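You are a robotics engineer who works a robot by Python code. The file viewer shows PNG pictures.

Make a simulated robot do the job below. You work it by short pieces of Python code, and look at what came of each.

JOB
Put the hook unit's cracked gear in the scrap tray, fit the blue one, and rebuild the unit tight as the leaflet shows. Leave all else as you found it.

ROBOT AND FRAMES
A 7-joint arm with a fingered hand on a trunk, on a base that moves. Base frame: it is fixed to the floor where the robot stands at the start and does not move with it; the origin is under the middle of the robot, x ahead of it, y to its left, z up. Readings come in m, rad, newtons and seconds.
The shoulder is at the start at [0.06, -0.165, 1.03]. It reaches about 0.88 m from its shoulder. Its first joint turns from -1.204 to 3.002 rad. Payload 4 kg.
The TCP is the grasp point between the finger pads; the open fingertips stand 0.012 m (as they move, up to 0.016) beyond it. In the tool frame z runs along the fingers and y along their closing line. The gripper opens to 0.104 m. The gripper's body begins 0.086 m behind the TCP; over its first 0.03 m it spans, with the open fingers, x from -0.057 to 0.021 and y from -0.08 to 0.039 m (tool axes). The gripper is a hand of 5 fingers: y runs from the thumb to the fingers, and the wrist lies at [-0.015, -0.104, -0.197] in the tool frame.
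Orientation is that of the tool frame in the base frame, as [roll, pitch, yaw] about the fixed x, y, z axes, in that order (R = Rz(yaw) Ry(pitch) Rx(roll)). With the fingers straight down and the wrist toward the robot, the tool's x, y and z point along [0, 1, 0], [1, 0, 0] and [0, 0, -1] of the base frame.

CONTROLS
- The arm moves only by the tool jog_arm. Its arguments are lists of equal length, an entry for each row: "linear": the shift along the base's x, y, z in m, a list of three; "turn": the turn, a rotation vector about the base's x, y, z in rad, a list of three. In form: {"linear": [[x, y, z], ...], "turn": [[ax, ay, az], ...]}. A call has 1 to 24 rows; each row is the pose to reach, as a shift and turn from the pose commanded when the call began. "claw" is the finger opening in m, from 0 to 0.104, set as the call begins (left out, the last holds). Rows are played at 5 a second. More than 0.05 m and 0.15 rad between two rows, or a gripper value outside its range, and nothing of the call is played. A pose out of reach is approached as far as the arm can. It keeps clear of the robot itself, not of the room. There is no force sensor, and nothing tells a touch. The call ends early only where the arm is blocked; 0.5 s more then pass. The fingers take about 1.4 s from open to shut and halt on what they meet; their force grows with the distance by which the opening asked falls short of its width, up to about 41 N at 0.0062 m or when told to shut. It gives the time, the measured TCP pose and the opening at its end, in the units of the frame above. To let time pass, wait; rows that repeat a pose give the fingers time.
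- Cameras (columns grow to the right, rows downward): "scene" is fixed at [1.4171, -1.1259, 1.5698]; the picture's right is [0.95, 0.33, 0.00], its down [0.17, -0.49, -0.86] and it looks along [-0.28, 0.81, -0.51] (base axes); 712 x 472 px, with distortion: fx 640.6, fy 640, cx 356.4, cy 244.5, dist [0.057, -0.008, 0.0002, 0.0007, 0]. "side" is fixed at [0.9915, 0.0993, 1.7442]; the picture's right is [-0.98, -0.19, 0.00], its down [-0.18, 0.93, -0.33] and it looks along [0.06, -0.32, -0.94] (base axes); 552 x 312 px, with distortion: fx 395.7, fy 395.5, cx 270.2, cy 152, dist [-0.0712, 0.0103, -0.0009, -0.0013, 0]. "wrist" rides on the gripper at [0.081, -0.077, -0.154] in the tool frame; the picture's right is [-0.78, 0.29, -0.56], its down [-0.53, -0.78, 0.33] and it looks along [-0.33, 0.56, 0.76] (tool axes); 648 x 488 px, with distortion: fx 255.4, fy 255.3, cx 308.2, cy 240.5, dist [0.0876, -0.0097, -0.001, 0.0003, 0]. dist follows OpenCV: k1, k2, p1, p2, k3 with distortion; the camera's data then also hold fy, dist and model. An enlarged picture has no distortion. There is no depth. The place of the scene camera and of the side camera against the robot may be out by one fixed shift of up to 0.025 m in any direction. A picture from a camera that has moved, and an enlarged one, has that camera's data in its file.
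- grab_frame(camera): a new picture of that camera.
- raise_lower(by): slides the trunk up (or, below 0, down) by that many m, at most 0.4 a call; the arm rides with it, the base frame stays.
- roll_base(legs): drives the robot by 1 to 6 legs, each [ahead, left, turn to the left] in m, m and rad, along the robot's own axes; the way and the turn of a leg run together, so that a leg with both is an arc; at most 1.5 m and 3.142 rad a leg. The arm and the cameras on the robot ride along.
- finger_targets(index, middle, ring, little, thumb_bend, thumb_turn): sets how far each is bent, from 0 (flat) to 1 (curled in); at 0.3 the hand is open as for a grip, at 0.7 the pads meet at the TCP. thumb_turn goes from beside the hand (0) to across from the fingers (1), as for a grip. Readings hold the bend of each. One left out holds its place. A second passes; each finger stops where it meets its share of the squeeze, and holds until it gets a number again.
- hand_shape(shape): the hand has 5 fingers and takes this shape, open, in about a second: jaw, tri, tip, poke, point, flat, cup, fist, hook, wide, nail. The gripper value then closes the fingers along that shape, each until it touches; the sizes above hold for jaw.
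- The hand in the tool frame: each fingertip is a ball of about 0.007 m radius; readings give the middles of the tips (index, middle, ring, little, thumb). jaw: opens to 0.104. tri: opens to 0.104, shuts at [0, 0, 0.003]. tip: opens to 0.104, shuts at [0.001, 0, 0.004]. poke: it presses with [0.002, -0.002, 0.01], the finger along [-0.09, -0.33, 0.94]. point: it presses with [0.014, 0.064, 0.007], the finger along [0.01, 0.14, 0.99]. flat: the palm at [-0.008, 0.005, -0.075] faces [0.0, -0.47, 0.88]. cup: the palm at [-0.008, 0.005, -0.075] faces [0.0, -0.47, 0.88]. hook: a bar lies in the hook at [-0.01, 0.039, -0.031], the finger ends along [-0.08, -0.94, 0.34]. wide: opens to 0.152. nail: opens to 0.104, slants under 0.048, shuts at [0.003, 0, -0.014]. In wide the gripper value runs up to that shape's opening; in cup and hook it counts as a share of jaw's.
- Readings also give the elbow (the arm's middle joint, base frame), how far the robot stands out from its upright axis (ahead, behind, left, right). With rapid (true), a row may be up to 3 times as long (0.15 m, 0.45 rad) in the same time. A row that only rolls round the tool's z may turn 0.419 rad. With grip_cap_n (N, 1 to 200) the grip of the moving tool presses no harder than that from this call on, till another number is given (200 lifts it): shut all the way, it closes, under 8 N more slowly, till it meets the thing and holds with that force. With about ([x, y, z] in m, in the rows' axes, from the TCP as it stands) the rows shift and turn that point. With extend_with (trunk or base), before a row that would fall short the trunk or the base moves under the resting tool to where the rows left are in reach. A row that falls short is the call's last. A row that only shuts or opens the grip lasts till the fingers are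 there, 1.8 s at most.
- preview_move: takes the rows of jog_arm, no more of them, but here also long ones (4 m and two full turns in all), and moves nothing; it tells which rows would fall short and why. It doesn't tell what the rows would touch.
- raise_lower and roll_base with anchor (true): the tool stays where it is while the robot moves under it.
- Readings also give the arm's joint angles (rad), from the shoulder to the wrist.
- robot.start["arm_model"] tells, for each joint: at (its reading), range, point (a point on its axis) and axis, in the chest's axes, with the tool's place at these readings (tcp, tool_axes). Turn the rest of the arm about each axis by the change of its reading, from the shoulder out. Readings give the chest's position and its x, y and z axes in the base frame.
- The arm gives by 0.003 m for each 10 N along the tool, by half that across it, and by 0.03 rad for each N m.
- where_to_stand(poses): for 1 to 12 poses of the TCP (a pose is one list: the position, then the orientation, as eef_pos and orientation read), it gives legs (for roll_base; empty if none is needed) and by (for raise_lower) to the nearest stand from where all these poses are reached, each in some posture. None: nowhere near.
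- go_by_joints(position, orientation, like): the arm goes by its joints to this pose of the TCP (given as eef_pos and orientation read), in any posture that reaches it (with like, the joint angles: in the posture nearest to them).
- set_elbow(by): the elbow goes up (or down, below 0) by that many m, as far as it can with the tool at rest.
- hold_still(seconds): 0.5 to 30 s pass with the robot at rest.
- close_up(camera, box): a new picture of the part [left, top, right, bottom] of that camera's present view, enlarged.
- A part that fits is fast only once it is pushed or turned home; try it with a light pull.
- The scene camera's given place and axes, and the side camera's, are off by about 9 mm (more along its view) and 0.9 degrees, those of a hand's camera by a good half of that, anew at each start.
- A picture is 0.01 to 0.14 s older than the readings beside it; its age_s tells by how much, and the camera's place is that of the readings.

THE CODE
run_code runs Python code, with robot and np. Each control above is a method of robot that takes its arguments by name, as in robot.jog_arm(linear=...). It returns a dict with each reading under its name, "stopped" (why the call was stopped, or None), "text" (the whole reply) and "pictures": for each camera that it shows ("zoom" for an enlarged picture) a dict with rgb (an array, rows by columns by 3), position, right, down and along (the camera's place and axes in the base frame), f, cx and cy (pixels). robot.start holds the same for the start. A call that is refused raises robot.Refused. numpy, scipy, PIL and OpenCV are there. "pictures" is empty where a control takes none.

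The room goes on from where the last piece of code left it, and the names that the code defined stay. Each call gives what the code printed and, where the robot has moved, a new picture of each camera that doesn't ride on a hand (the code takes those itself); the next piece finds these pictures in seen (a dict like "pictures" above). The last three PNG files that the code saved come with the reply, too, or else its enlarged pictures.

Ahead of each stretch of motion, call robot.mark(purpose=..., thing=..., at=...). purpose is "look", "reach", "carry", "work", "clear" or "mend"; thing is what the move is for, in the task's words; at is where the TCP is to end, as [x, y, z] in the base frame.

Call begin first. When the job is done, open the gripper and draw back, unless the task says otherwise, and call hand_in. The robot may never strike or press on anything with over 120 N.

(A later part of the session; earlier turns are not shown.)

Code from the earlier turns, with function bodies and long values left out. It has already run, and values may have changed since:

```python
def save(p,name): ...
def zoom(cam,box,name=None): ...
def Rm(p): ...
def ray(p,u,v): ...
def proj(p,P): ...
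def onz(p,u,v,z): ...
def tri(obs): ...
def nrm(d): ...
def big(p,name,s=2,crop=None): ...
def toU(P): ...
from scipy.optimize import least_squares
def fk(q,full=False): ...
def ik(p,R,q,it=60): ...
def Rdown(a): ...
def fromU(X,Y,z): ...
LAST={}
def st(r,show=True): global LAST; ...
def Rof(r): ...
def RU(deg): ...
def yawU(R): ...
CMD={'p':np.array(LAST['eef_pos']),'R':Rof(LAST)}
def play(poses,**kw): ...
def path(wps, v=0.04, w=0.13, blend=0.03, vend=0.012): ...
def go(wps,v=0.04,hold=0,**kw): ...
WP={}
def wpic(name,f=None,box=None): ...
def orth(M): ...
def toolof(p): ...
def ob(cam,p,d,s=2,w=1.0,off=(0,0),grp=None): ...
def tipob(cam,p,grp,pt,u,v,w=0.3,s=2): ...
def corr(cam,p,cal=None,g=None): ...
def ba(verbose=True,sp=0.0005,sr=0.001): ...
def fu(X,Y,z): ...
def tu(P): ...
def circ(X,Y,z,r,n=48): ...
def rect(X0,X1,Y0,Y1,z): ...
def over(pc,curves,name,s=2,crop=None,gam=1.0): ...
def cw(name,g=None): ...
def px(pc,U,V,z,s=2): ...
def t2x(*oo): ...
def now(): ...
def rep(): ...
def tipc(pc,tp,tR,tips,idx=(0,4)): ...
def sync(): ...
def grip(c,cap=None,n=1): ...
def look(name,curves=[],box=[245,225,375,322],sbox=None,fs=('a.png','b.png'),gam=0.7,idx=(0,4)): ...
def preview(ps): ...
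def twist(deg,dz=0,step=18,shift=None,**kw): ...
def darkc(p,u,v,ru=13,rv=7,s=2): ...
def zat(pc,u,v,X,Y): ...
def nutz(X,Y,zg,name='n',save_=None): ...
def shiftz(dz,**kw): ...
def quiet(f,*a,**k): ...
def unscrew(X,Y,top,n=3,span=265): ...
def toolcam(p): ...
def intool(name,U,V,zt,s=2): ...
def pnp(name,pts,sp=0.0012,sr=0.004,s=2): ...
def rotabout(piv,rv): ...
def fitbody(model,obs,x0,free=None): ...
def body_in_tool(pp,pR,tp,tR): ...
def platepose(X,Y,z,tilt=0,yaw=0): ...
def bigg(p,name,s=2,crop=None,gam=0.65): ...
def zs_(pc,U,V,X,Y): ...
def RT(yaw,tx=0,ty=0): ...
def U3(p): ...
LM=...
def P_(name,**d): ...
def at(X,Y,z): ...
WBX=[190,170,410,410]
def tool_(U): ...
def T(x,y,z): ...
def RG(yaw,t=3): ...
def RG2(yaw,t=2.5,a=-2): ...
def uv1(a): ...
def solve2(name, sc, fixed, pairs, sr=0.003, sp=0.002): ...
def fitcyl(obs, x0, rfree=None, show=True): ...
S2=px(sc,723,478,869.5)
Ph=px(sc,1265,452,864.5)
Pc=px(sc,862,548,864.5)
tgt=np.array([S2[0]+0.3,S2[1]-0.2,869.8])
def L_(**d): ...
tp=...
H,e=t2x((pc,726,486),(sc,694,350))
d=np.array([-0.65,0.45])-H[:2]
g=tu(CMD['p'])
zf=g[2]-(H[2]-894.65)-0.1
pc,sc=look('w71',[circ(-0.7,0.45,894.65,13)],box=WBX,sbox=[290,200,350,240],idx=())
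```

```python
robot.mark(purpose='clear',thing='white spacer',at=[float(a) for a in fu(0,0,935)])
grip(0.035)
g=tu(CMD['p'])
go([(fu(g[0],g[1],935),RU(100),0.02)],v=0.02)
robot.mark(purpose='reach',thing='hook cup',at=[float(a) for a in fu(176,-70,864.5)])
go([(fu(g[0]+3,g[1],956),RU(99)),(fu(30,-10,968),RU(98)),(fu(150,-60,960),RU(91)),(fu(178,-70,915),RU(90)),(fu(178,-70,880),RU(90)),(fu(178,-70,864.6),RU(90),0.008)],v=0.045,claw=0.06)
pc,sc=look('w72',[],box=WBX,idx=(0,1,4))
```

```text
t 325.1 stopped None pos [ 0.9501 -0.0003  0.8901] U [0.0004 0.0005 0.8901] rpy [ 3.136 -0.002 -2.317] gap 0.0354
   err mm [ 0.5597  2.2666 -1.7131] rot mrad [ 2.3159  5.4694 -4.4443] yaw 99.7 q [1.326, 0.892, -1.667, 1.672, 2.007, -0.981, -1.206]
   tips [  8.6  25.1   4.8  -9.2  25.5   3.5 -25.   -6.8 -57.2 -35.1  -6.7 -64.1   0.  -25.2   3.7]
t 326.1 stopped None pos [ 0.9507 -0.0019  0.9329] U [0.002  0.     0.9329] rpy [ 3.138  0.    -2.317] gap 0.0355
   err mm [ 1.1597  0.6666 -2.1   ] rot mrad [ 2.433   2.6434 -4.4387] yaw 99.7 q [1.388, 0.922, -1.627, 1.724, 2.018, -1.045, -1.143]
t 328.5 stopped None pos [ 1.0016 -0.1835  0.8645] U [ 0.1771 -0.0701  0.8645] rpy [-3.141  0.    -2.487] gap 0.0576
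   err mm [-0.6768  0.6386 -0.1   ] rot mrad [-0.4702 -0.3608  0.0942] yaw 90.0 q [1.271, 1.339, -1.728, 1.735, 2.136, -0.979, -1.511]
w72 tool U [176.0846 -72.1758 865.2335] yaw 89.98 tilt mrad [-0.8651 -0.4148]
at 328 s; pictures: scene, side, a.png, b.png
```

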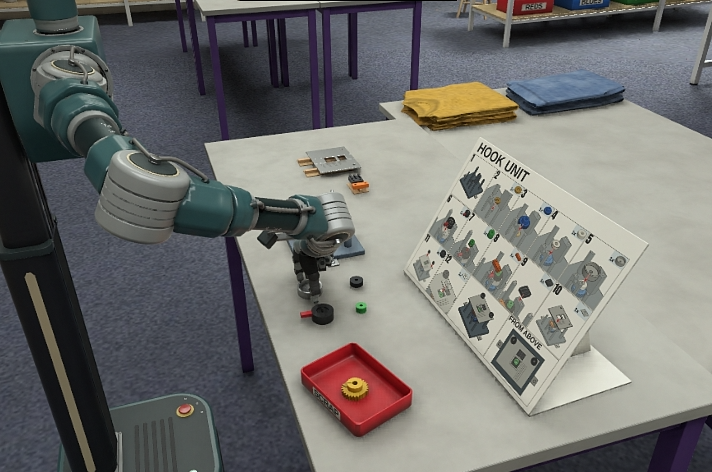

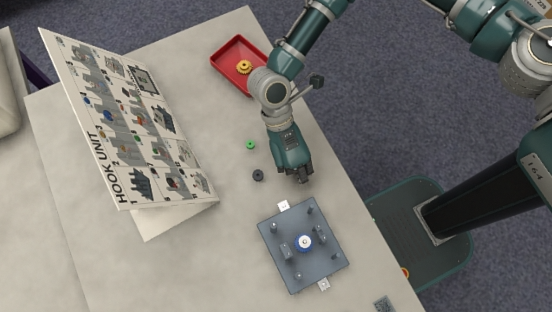

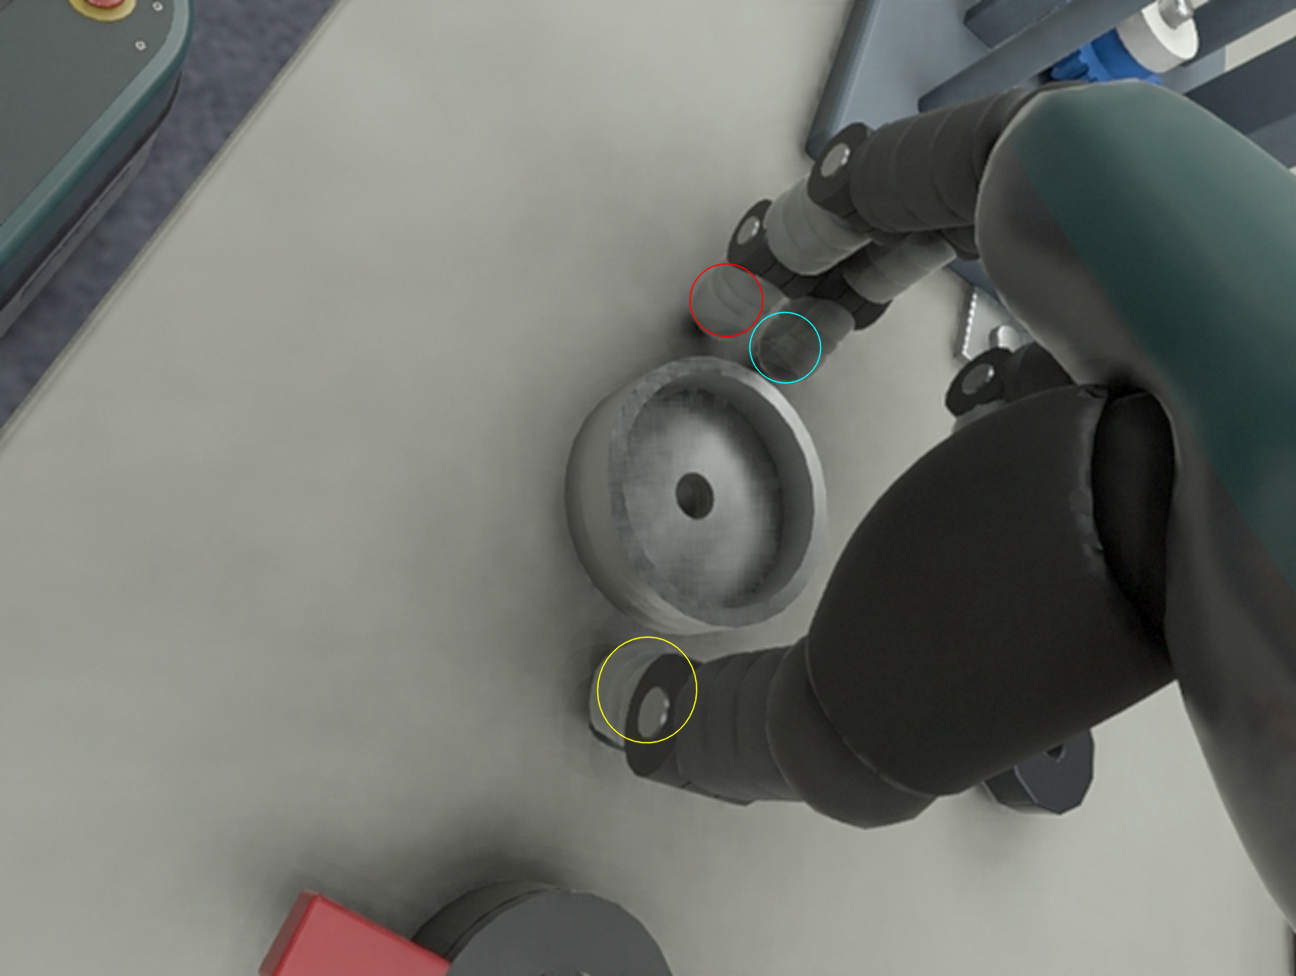

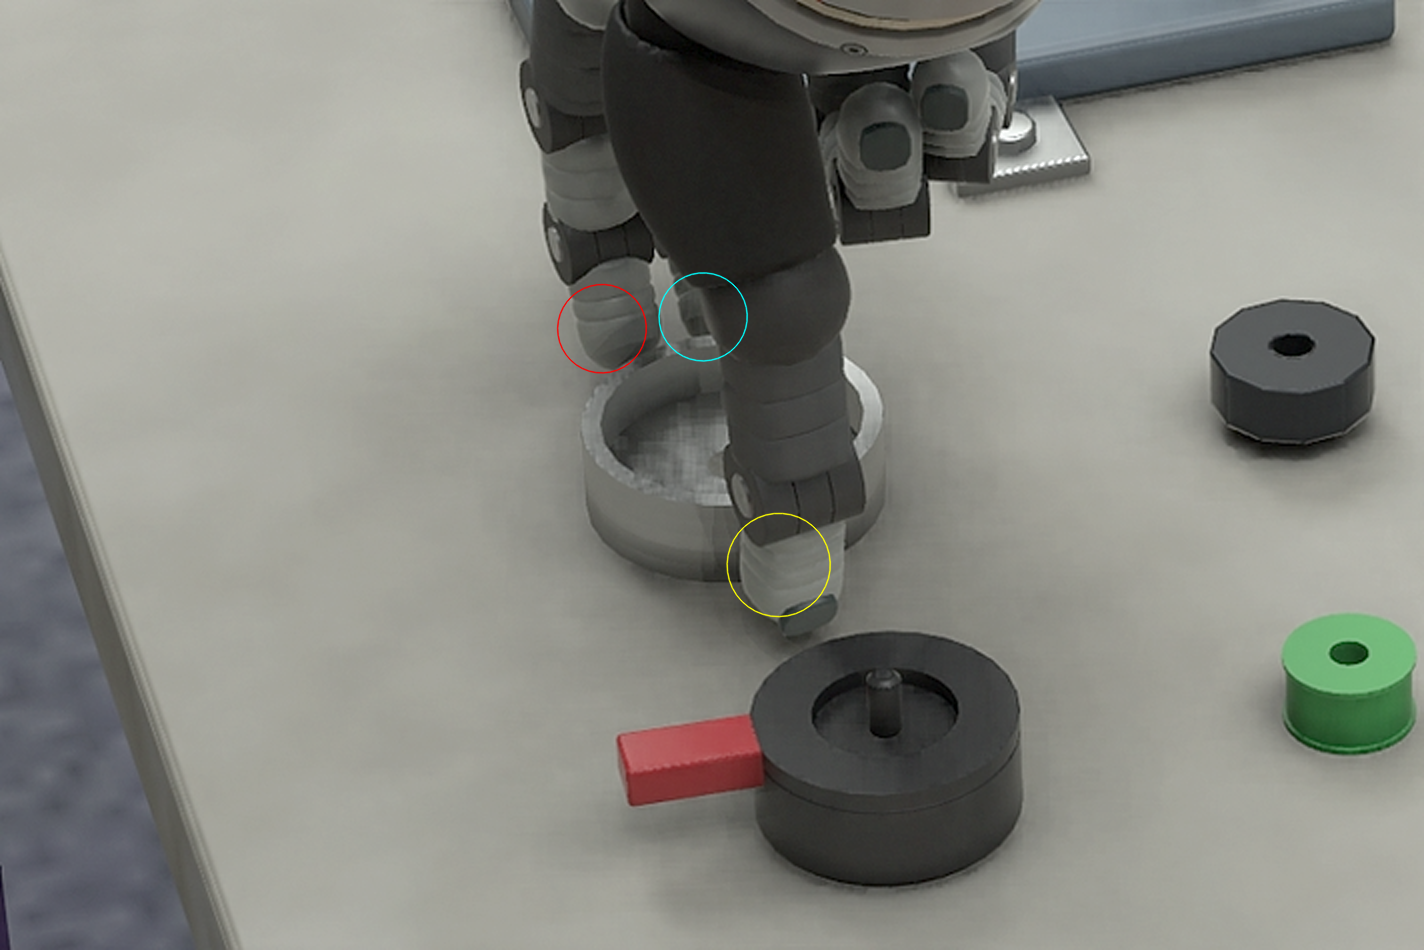

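```python
grip(0.0,cap=8)
assert 0.036<LAST['finger_gap']<0.046
robot.mark(purpose='carry',thing='hook cup',at=[float(a) for a in fu(-1.5,0,909)])
go([(fu(178,-70,876),RU(90),0.012),(fu(176,-69,915),RU(90)),(fu(150,-60,964),RU(90)),(fu(25,-10,970),RU(90)),(fu(1.3,-0.1,955),RU(90)),(fu(1.3,-0.1,920),RU(90),0.012)],v=0.04)
pc,sc=look('w73',[],box=WBX,sbox=[290,200,350,240],idx=())
print(np.array(LAST['fingertips'])*1000)
```

```text
t 330.0 stopped None pos [ 1.0023 -0.1833  0.8651] U [ 0.1773 -0.0695  0.8651] rpy [ 3.141  0.002 -2.488] gap 0.0416
   err mm [0.0232 0.8386 0.5   ] rot mrad [ 1.6872 -1.2267 -0.9052] yaw 89.9 q [1.271, 1.339, -1.726, 1.735, 2.136, -0.977, -1.51]
   tips [  8.6  26.6   4.   -8.6  28.6   3.7 -24.9  -7.2 -61.7 -36.1  -8.  -66.8  -0.3 -29.3   3.2]
t 332.8 stopped None pos [0.9492 0.0012 0.9188] U [-0.0014  0.0007  0.9188] rpy [-3.141  0.    -2.488] gap 0.0412
   err mm [-0.964   2.6007 -1.2   ] rot mrad [-0.4703 -0.3606 -0.9058] yaw 89.9 q [1.403, 0.953, -1.684, 1.778, 1.95, -0.909, -0.967]
w73 tool U [ -0.2453  -1.8007 920.4464] yaw 89.88 tilt mrad [ 0.1771 -0.4914]
[[  8.6  26.6   4. ]
 [ -8.6  28.6   3.7]
 [-24.9  -6.2 -65. ]
 [-37.   -4.3 -71.3]
 [ -0.3 -29.3   3.2]]
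at 333 s; pictures: scene, side, a.png, b.png
```

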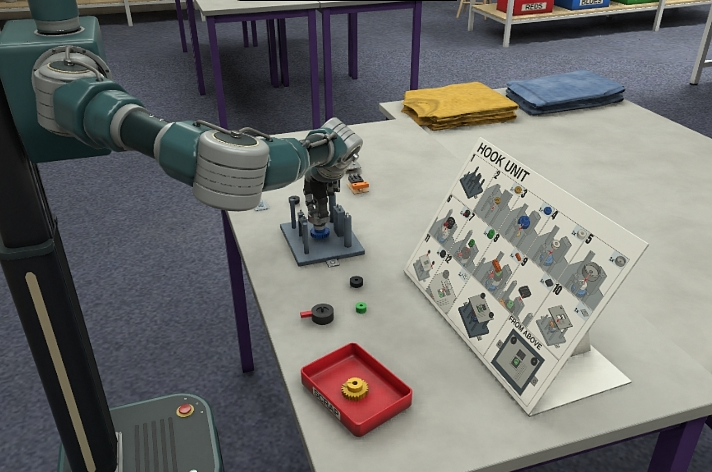

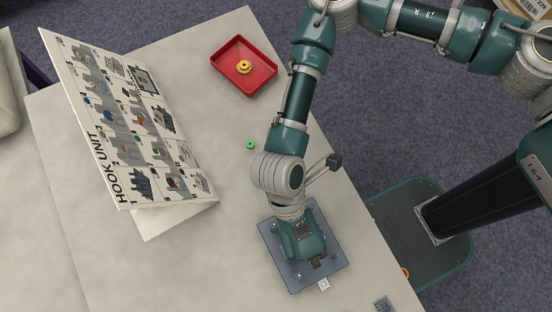

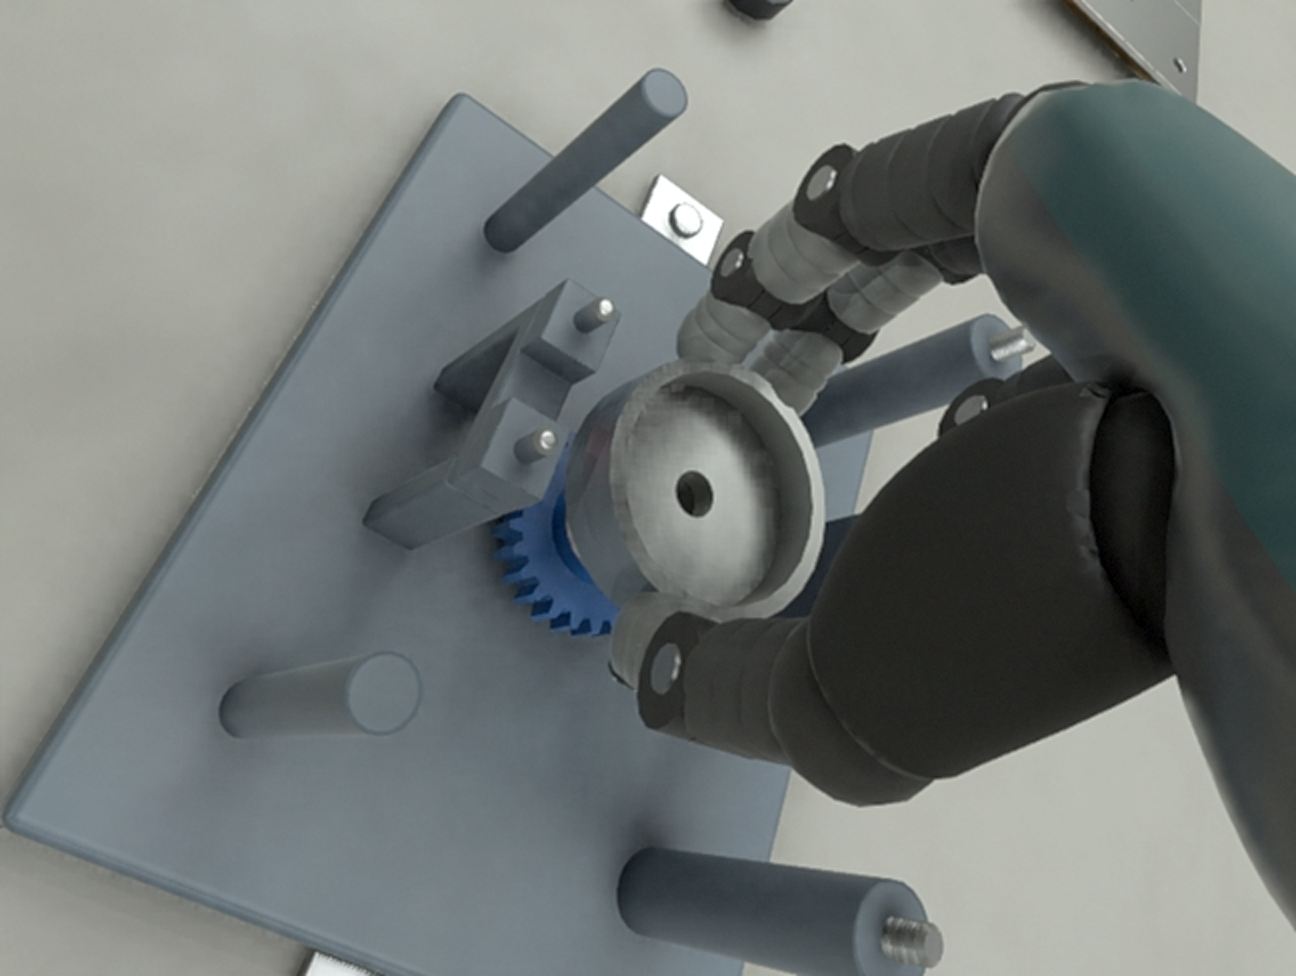

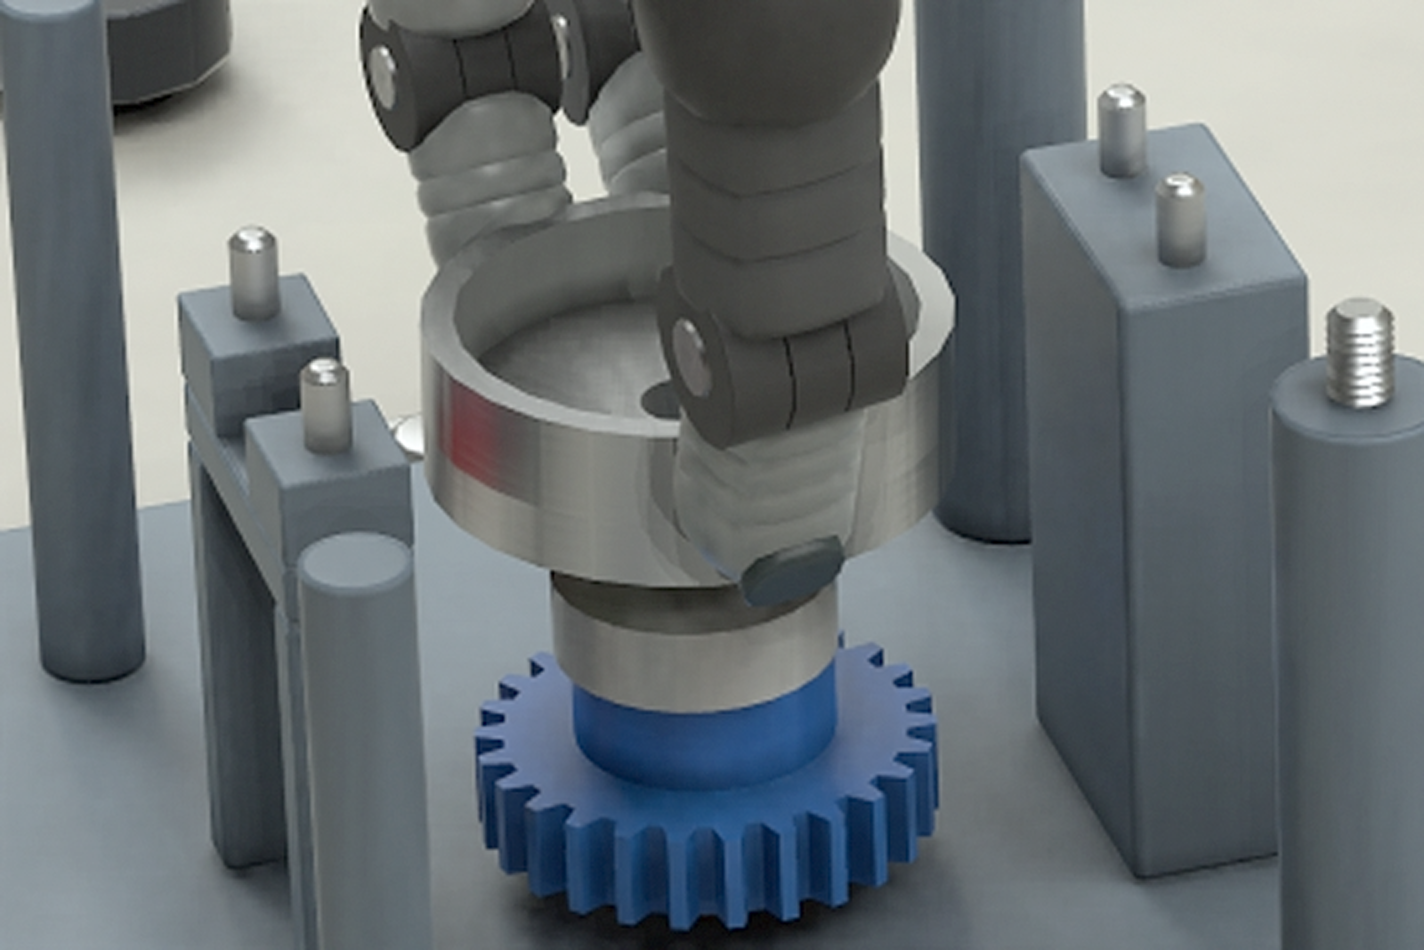

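```python
tp,tR,pc=solve2('w73',sc,L_(postFL=(664,94),postFR=(383,693),boltL=(686,219),gpL=(605,306),gpR=(547,440),studR=(932,945)),[((733,262),(384,77)),((666,668),(692,358))])
H,e=t2x((pc,695,494),(sc,690,401));print(H,e)
zb=zs_(sc,672,587,H[0]+23.8,H[1]-3.2);print('bottom',zb)
d=np.array([-0.65,0.45])-H[:2];print(d)
assert np.abs(d).max()<2.5 and 903<zb[2]<909
g=tu(CMD['p']);zf=g[2]-(zb[2]-894.65)-0.2;print(zf)
go([(fu(g[0]+d[0],g[1]+d[1],g[2]-3),RU(90),0.003),(fu(g[0]+d[0],g[1]+d[1],zf),RU(90),0.003)],v=0.003)
pc,sc=look('w74',[circ(-0.7,0.45,910.3,24),circ(-0.7,0.45,894.65,24)],box=WBX,sbox=[290,200,350,240],idx=())
```

```text
w73 tool [ -1.5566   0.1177 919.3884] vs cmd [-2.8566  0.2177 -0.6116] yaw 89.98 tilt [-1.3 -1.2] res [-0.7 -0.7 -0.4 -0.4 -0.1 -0.7  1.2  1.5  0.9  0.4 -0.1 -0.  -0.9 -0.4]
[ -1.2355   0.8712 910.9646] [0.05 0.05]
bottom [ 21.3002  -7.3238 905.2865]
[ 0.5855 -0.4212]
909.1634753656646
t 334.1 stopped None pos [ 0.9509 -0.0014  0.9091] U [0.0017 0.0005 0.9091] rpy [-3.141  0.002 -2.487] gap 0.0412
   err mm [ 0.7137  0.7216 -0.0635] rot mrad [ 0.7474 -1.9475  0.0936] yaw 90.0 q [1.381, 0.953, -1.686, 1.77, 1.943, -0.895, -0.984]
w74 tool U [  0.6012  -2.4021 909.8054] yaw 90.18 tilt mrad [-2.0179  0.5959]
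at 334 s; pictures: scene, side, a.png, b.png
```

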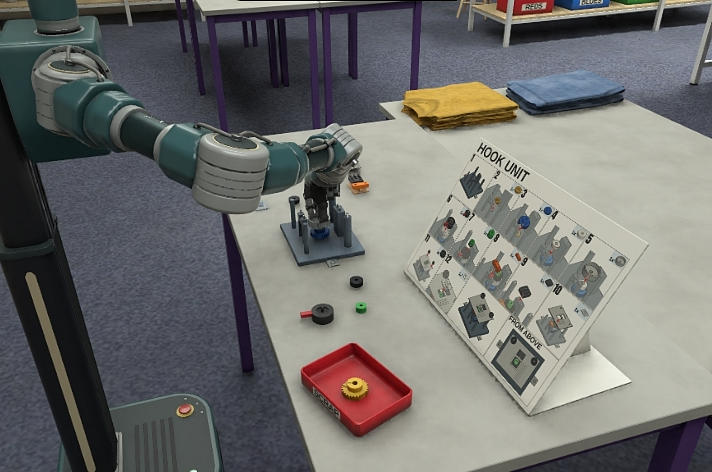

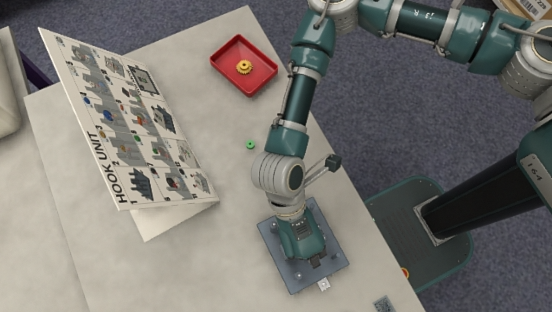

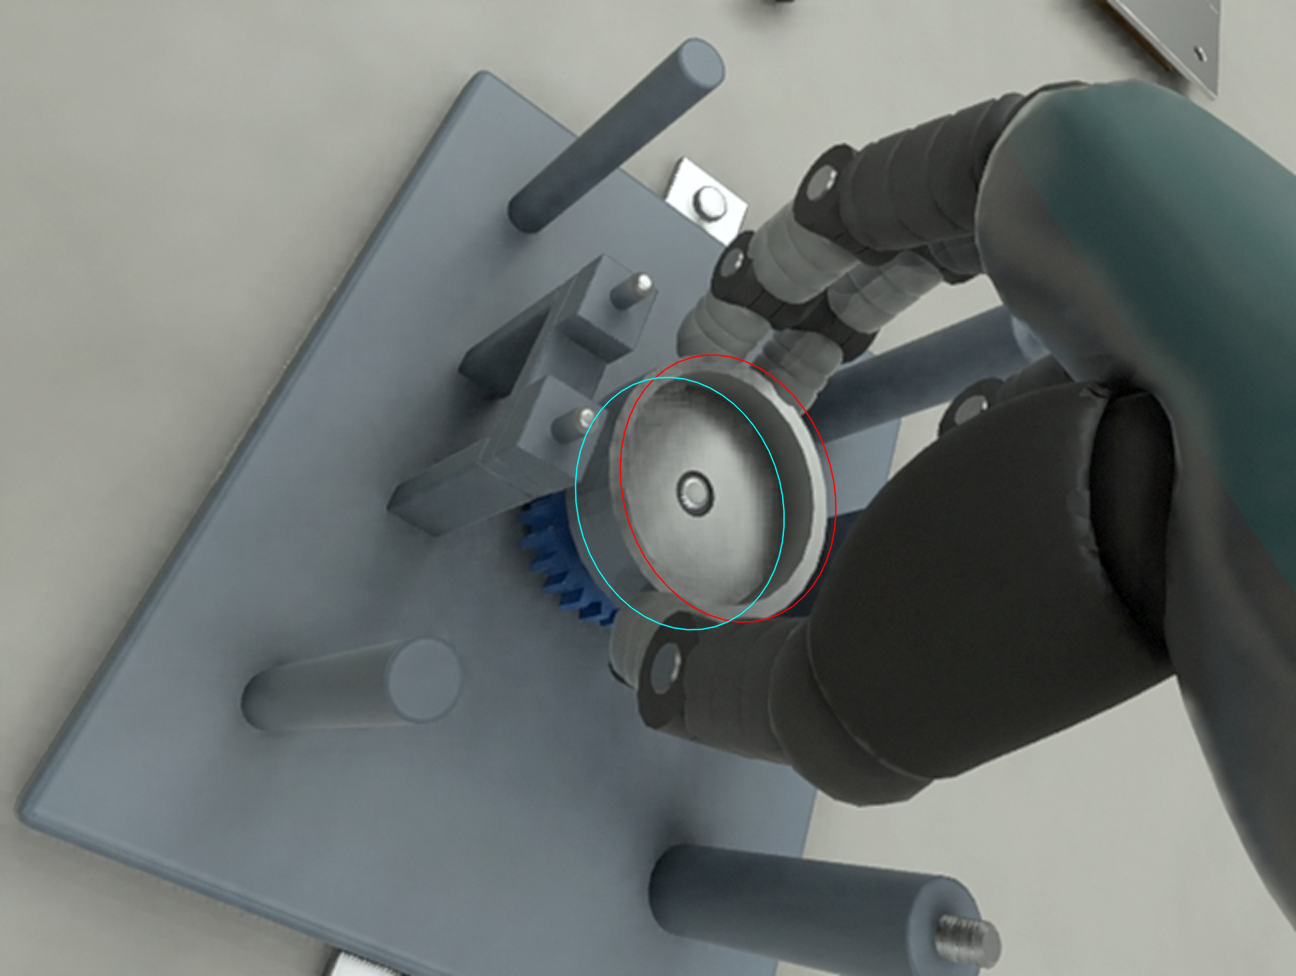

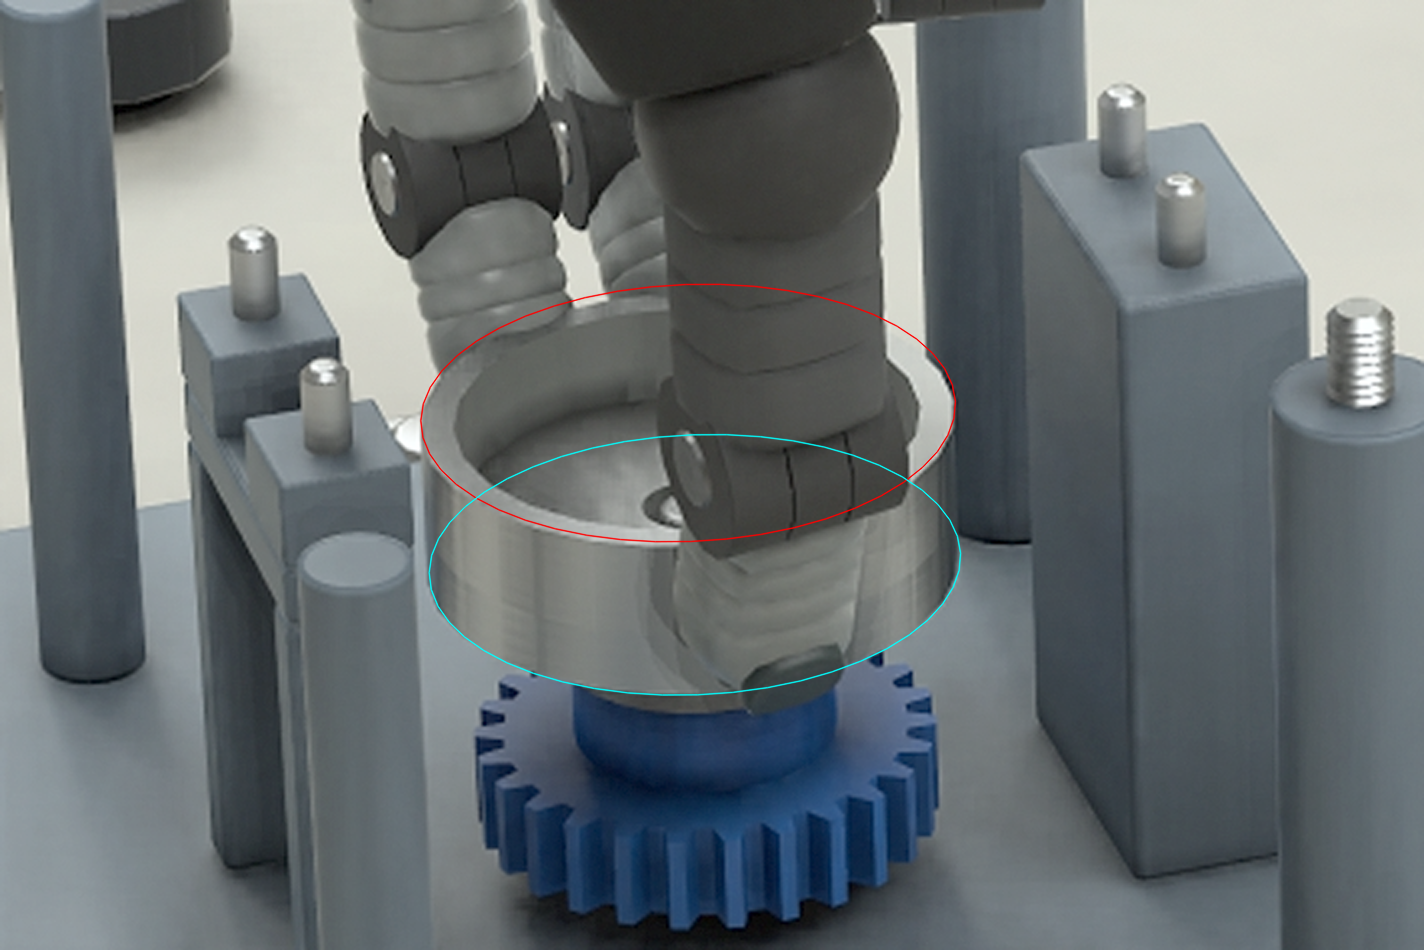

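```python
s=zoom('scene',[295,296,349,332]);Cs=corr('s',s);bigg(s,'a.png',gam=0.55)
bigg(WP['w44s'],'b.png',gam=0.55)
bigg(WP['w44'],'c.png',gam=0.55)
```

```text
at 334 s; pictures: a.png, b.png, c.png
```

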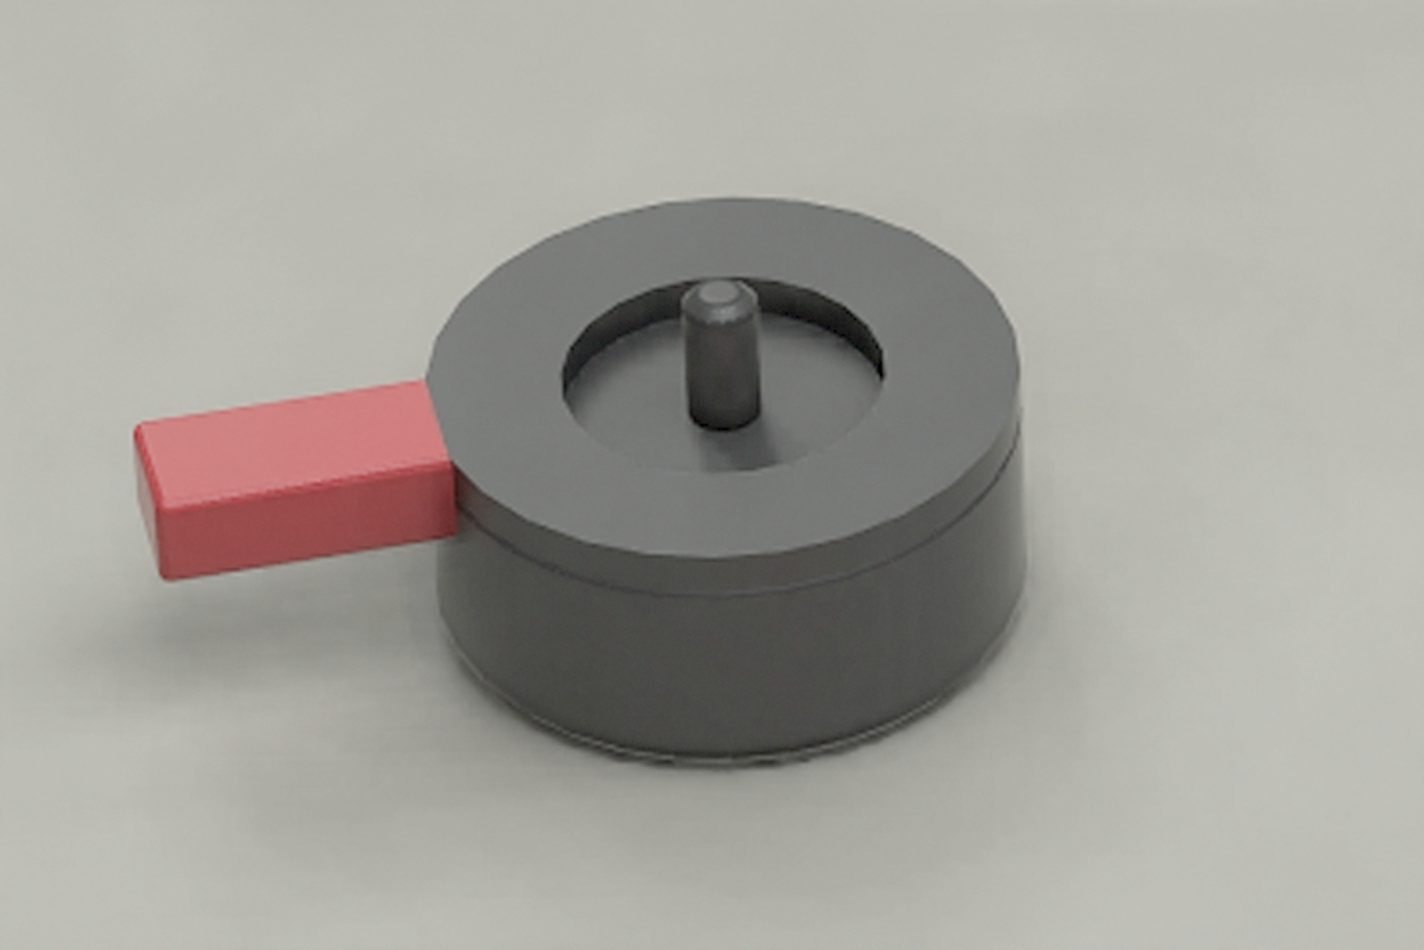

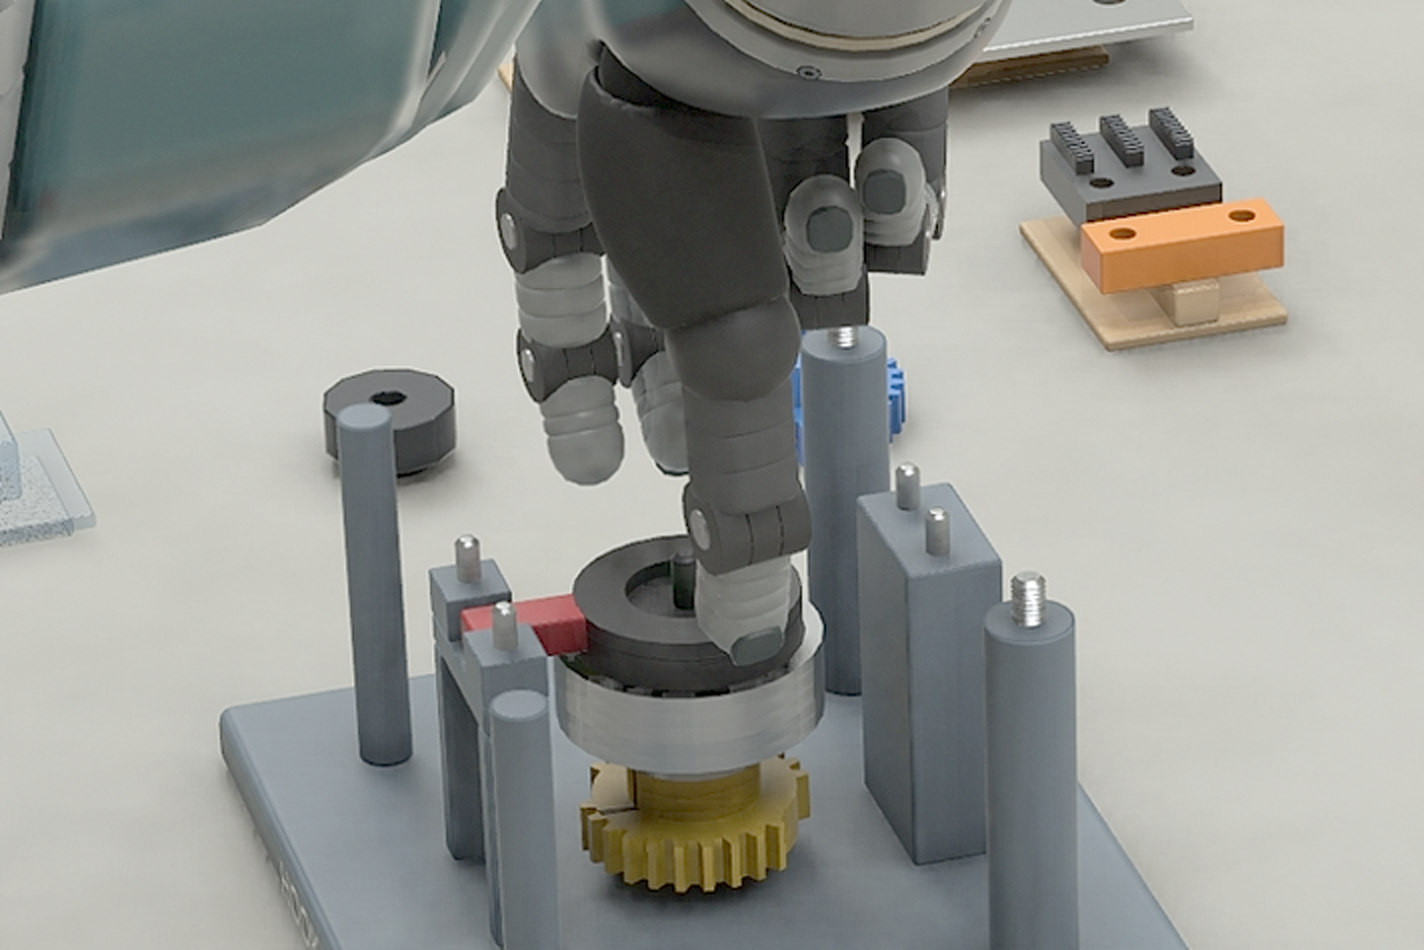

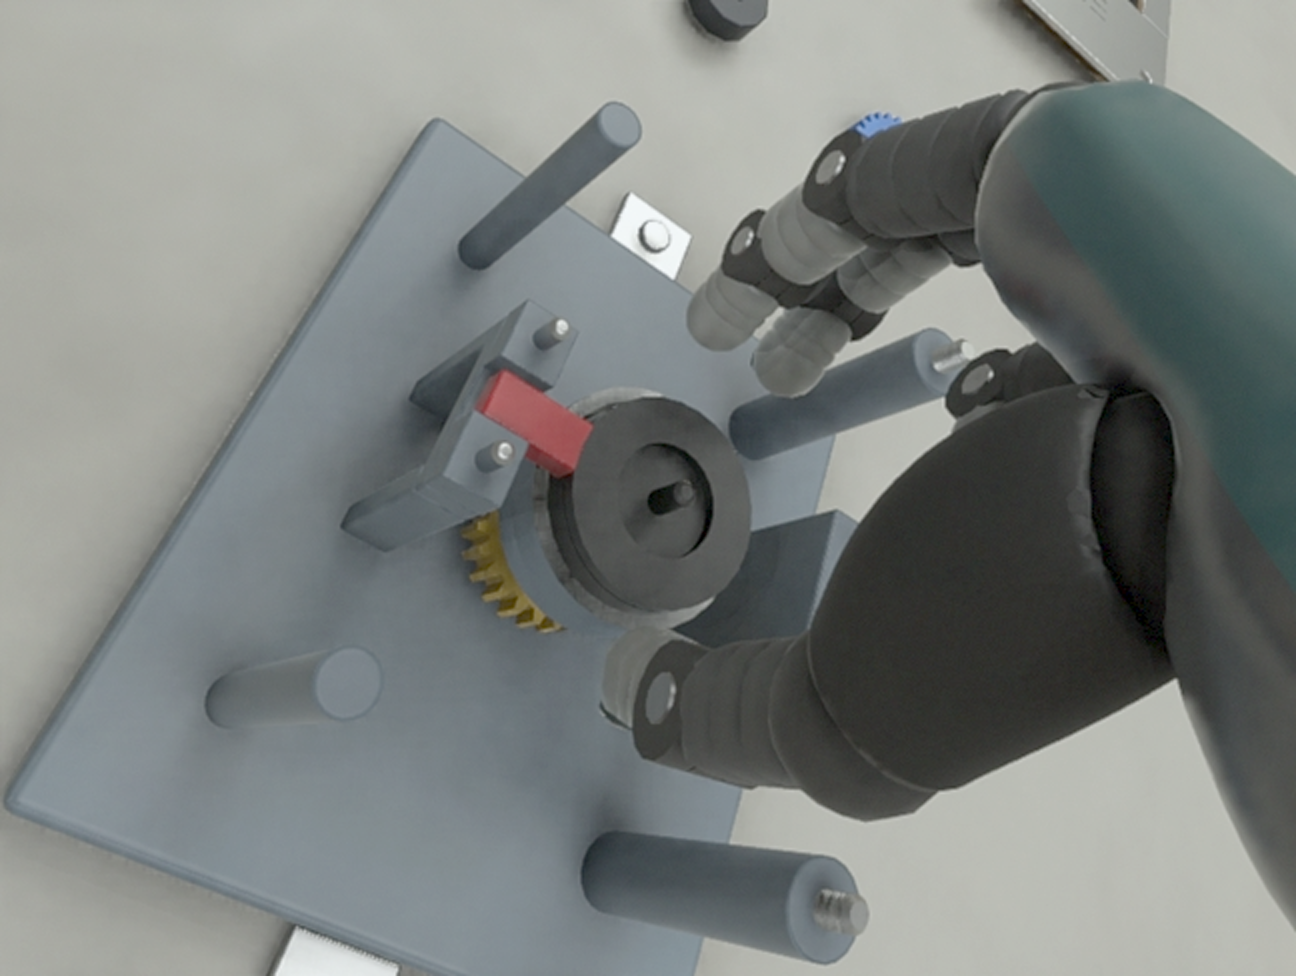

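```python
from scipy.optimize import brentq
# table: bottom front edge (722,767), top front edge (715,556), top back (730,197), left 426, right 1021
def fitcase():
    def f(x):
        r=[]
        for z,pts in ((x[2],[(715,556),(730,197),(426,381),(1020,368),(520,520),(930,497),(560,233),(930,247)]),(850.5,[(722,767),(520,718),(930,716)])):
            uv=proj(Cs,circ(x[0],x[1],z,x[3],720))
            for a in pts:
                a=uv1(a);i=np.argmin(((uv[:-1]-a)**2).sum(1));t=uv[i+1]-uv[i];t/=np.linalg.norm(t);r.append((a-uv[i])@[t[1],-t[0]])
        return r
    s=least_squares(f,[263,-69,867,20]);print(s.x,np.round(s.fun,1));return s.x
xc=fitcase()
for a in [(141,423),(166,506),(424,379),(449,461)]: print(px(Cs,*a,xc[2]+0.3))
print('pin',zs_(Cs,719,293,xc[0],xc[1]),'pocket floor',zs_(Cs,725,408,xc[0],xc[1]))
sc4=corr('s',WP['w44s'])
over(sc4,[circ(-0.7,0.45,919.3,20.2),circ(-0.7,0.45,918.2,20.2),circ(-0.7,0.45,909.9,24)],'b.png',s=4,crop=[800,950,1800,1650],gam=0.55)
```

```text
[262.5191 -68.0297 868.3815  20.2334] [ 1.  -0.8  0.2 -0.8 -1.5  0.8 -0.2  1.6  0.4  0.8 -1.2]
[ 255.1184 -106.9726  868.6815]
[ 264.6349 -107.6273  868.6815]
[256.6294 -87.4796 868.6815]
[266.0604 -88.2422 868.6815]
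pin [262.5309 -67.9833 875.3918] pocket floor [262.5443 -67.9303 865.6099]
at 334 s; pictures: b.png
```

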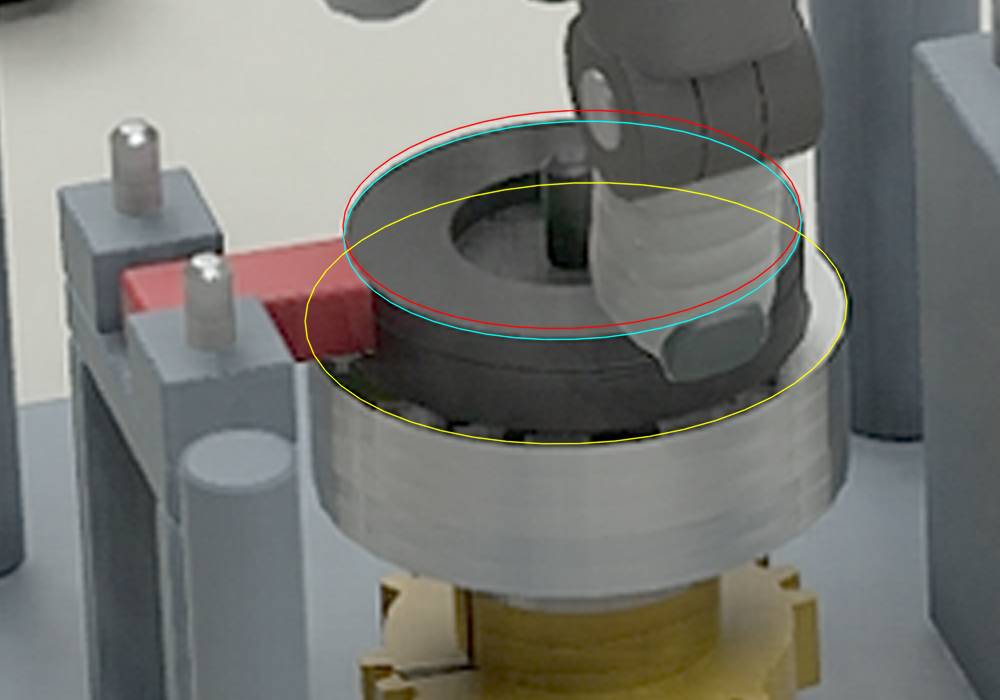

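```python
robot.mark(purpose='clear',thing='hook cup',at=[float(a) for a in fu(0,0,940)])
grip(0.056)
g=tu(CMD['p'])
robot.mark(purpose='reach',thing='bobbin case',at=[float(a) for a in fu(262,-68,870.3)])
go([(fu(g[0],g[1],930),RU(90),0.02),(fu(g[0]+2,g[1],955),RU(90)),(fu(30,-10,968),RU(90)),(fu(225,-62,955),RU(88)),(fu(264.5,-69.5,915),RU(87)),(fu(264.5,-69.5,885),RU(87)),(fu(264.5,-69.5,870.6),RU(87),0.008)],v=0.045)
pc,sc=look('w75',[circ(xc[0],xc[1],xc[2],20.2)],box=WBX,sbox=[292,288,352,328],idx=())
s=zoom('scene',[290,200,350,240]);over(corr('s',s),[circ(-0.7,0.45,909.9,24),circ(-0.7,0.45,909.9,21)],'c.png',gam=0.7);CUPs=corr('s',s)
```

```text
t 335.7 stopped None pos [ 0.9511 -0.0018  0.9094] U [0.0022 0.0004 0.9094] rpy [-3.141  0.    -2.488] gap 0.0549
   err mm [0.9137 0.3216 0.2365] rot mrad [-0.4703 -0.3606 -0.9058] yaw 89.9 q [1.381, 0.953, -1.686, 1.77, 1.943, -0.895, -0.984]
   tips [  9.8  34.8   4.1  -8.4  35.2   3.9 -24.6  -7.  -56.6 -37.2  -7.5 -62.6  -0.6 -35.9   3.4]
t 338.8 stopped None pos [ 1.0552 -0.251   0.8703] U [ 0.2633 -0.0687  0.8703] rpy [ 3.14  -0.001 -2.544] gap 0.0549
   err mm [-0.1313  1.4593 -0.3   ] rot mrad [ 0.7501  1.7245 -4.5467] yaw 86.7 q [1.248, 1.41, -1.691, 1.55, 2.241, -1.103, -1.695]
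w75 tool U [261.1202 -71.5762 870.9616] yaw 86.7 tilt mrad [-1.5185 -0.5742]
at 339 s; pictures: scene, side, a.png, b.png, c.png
```

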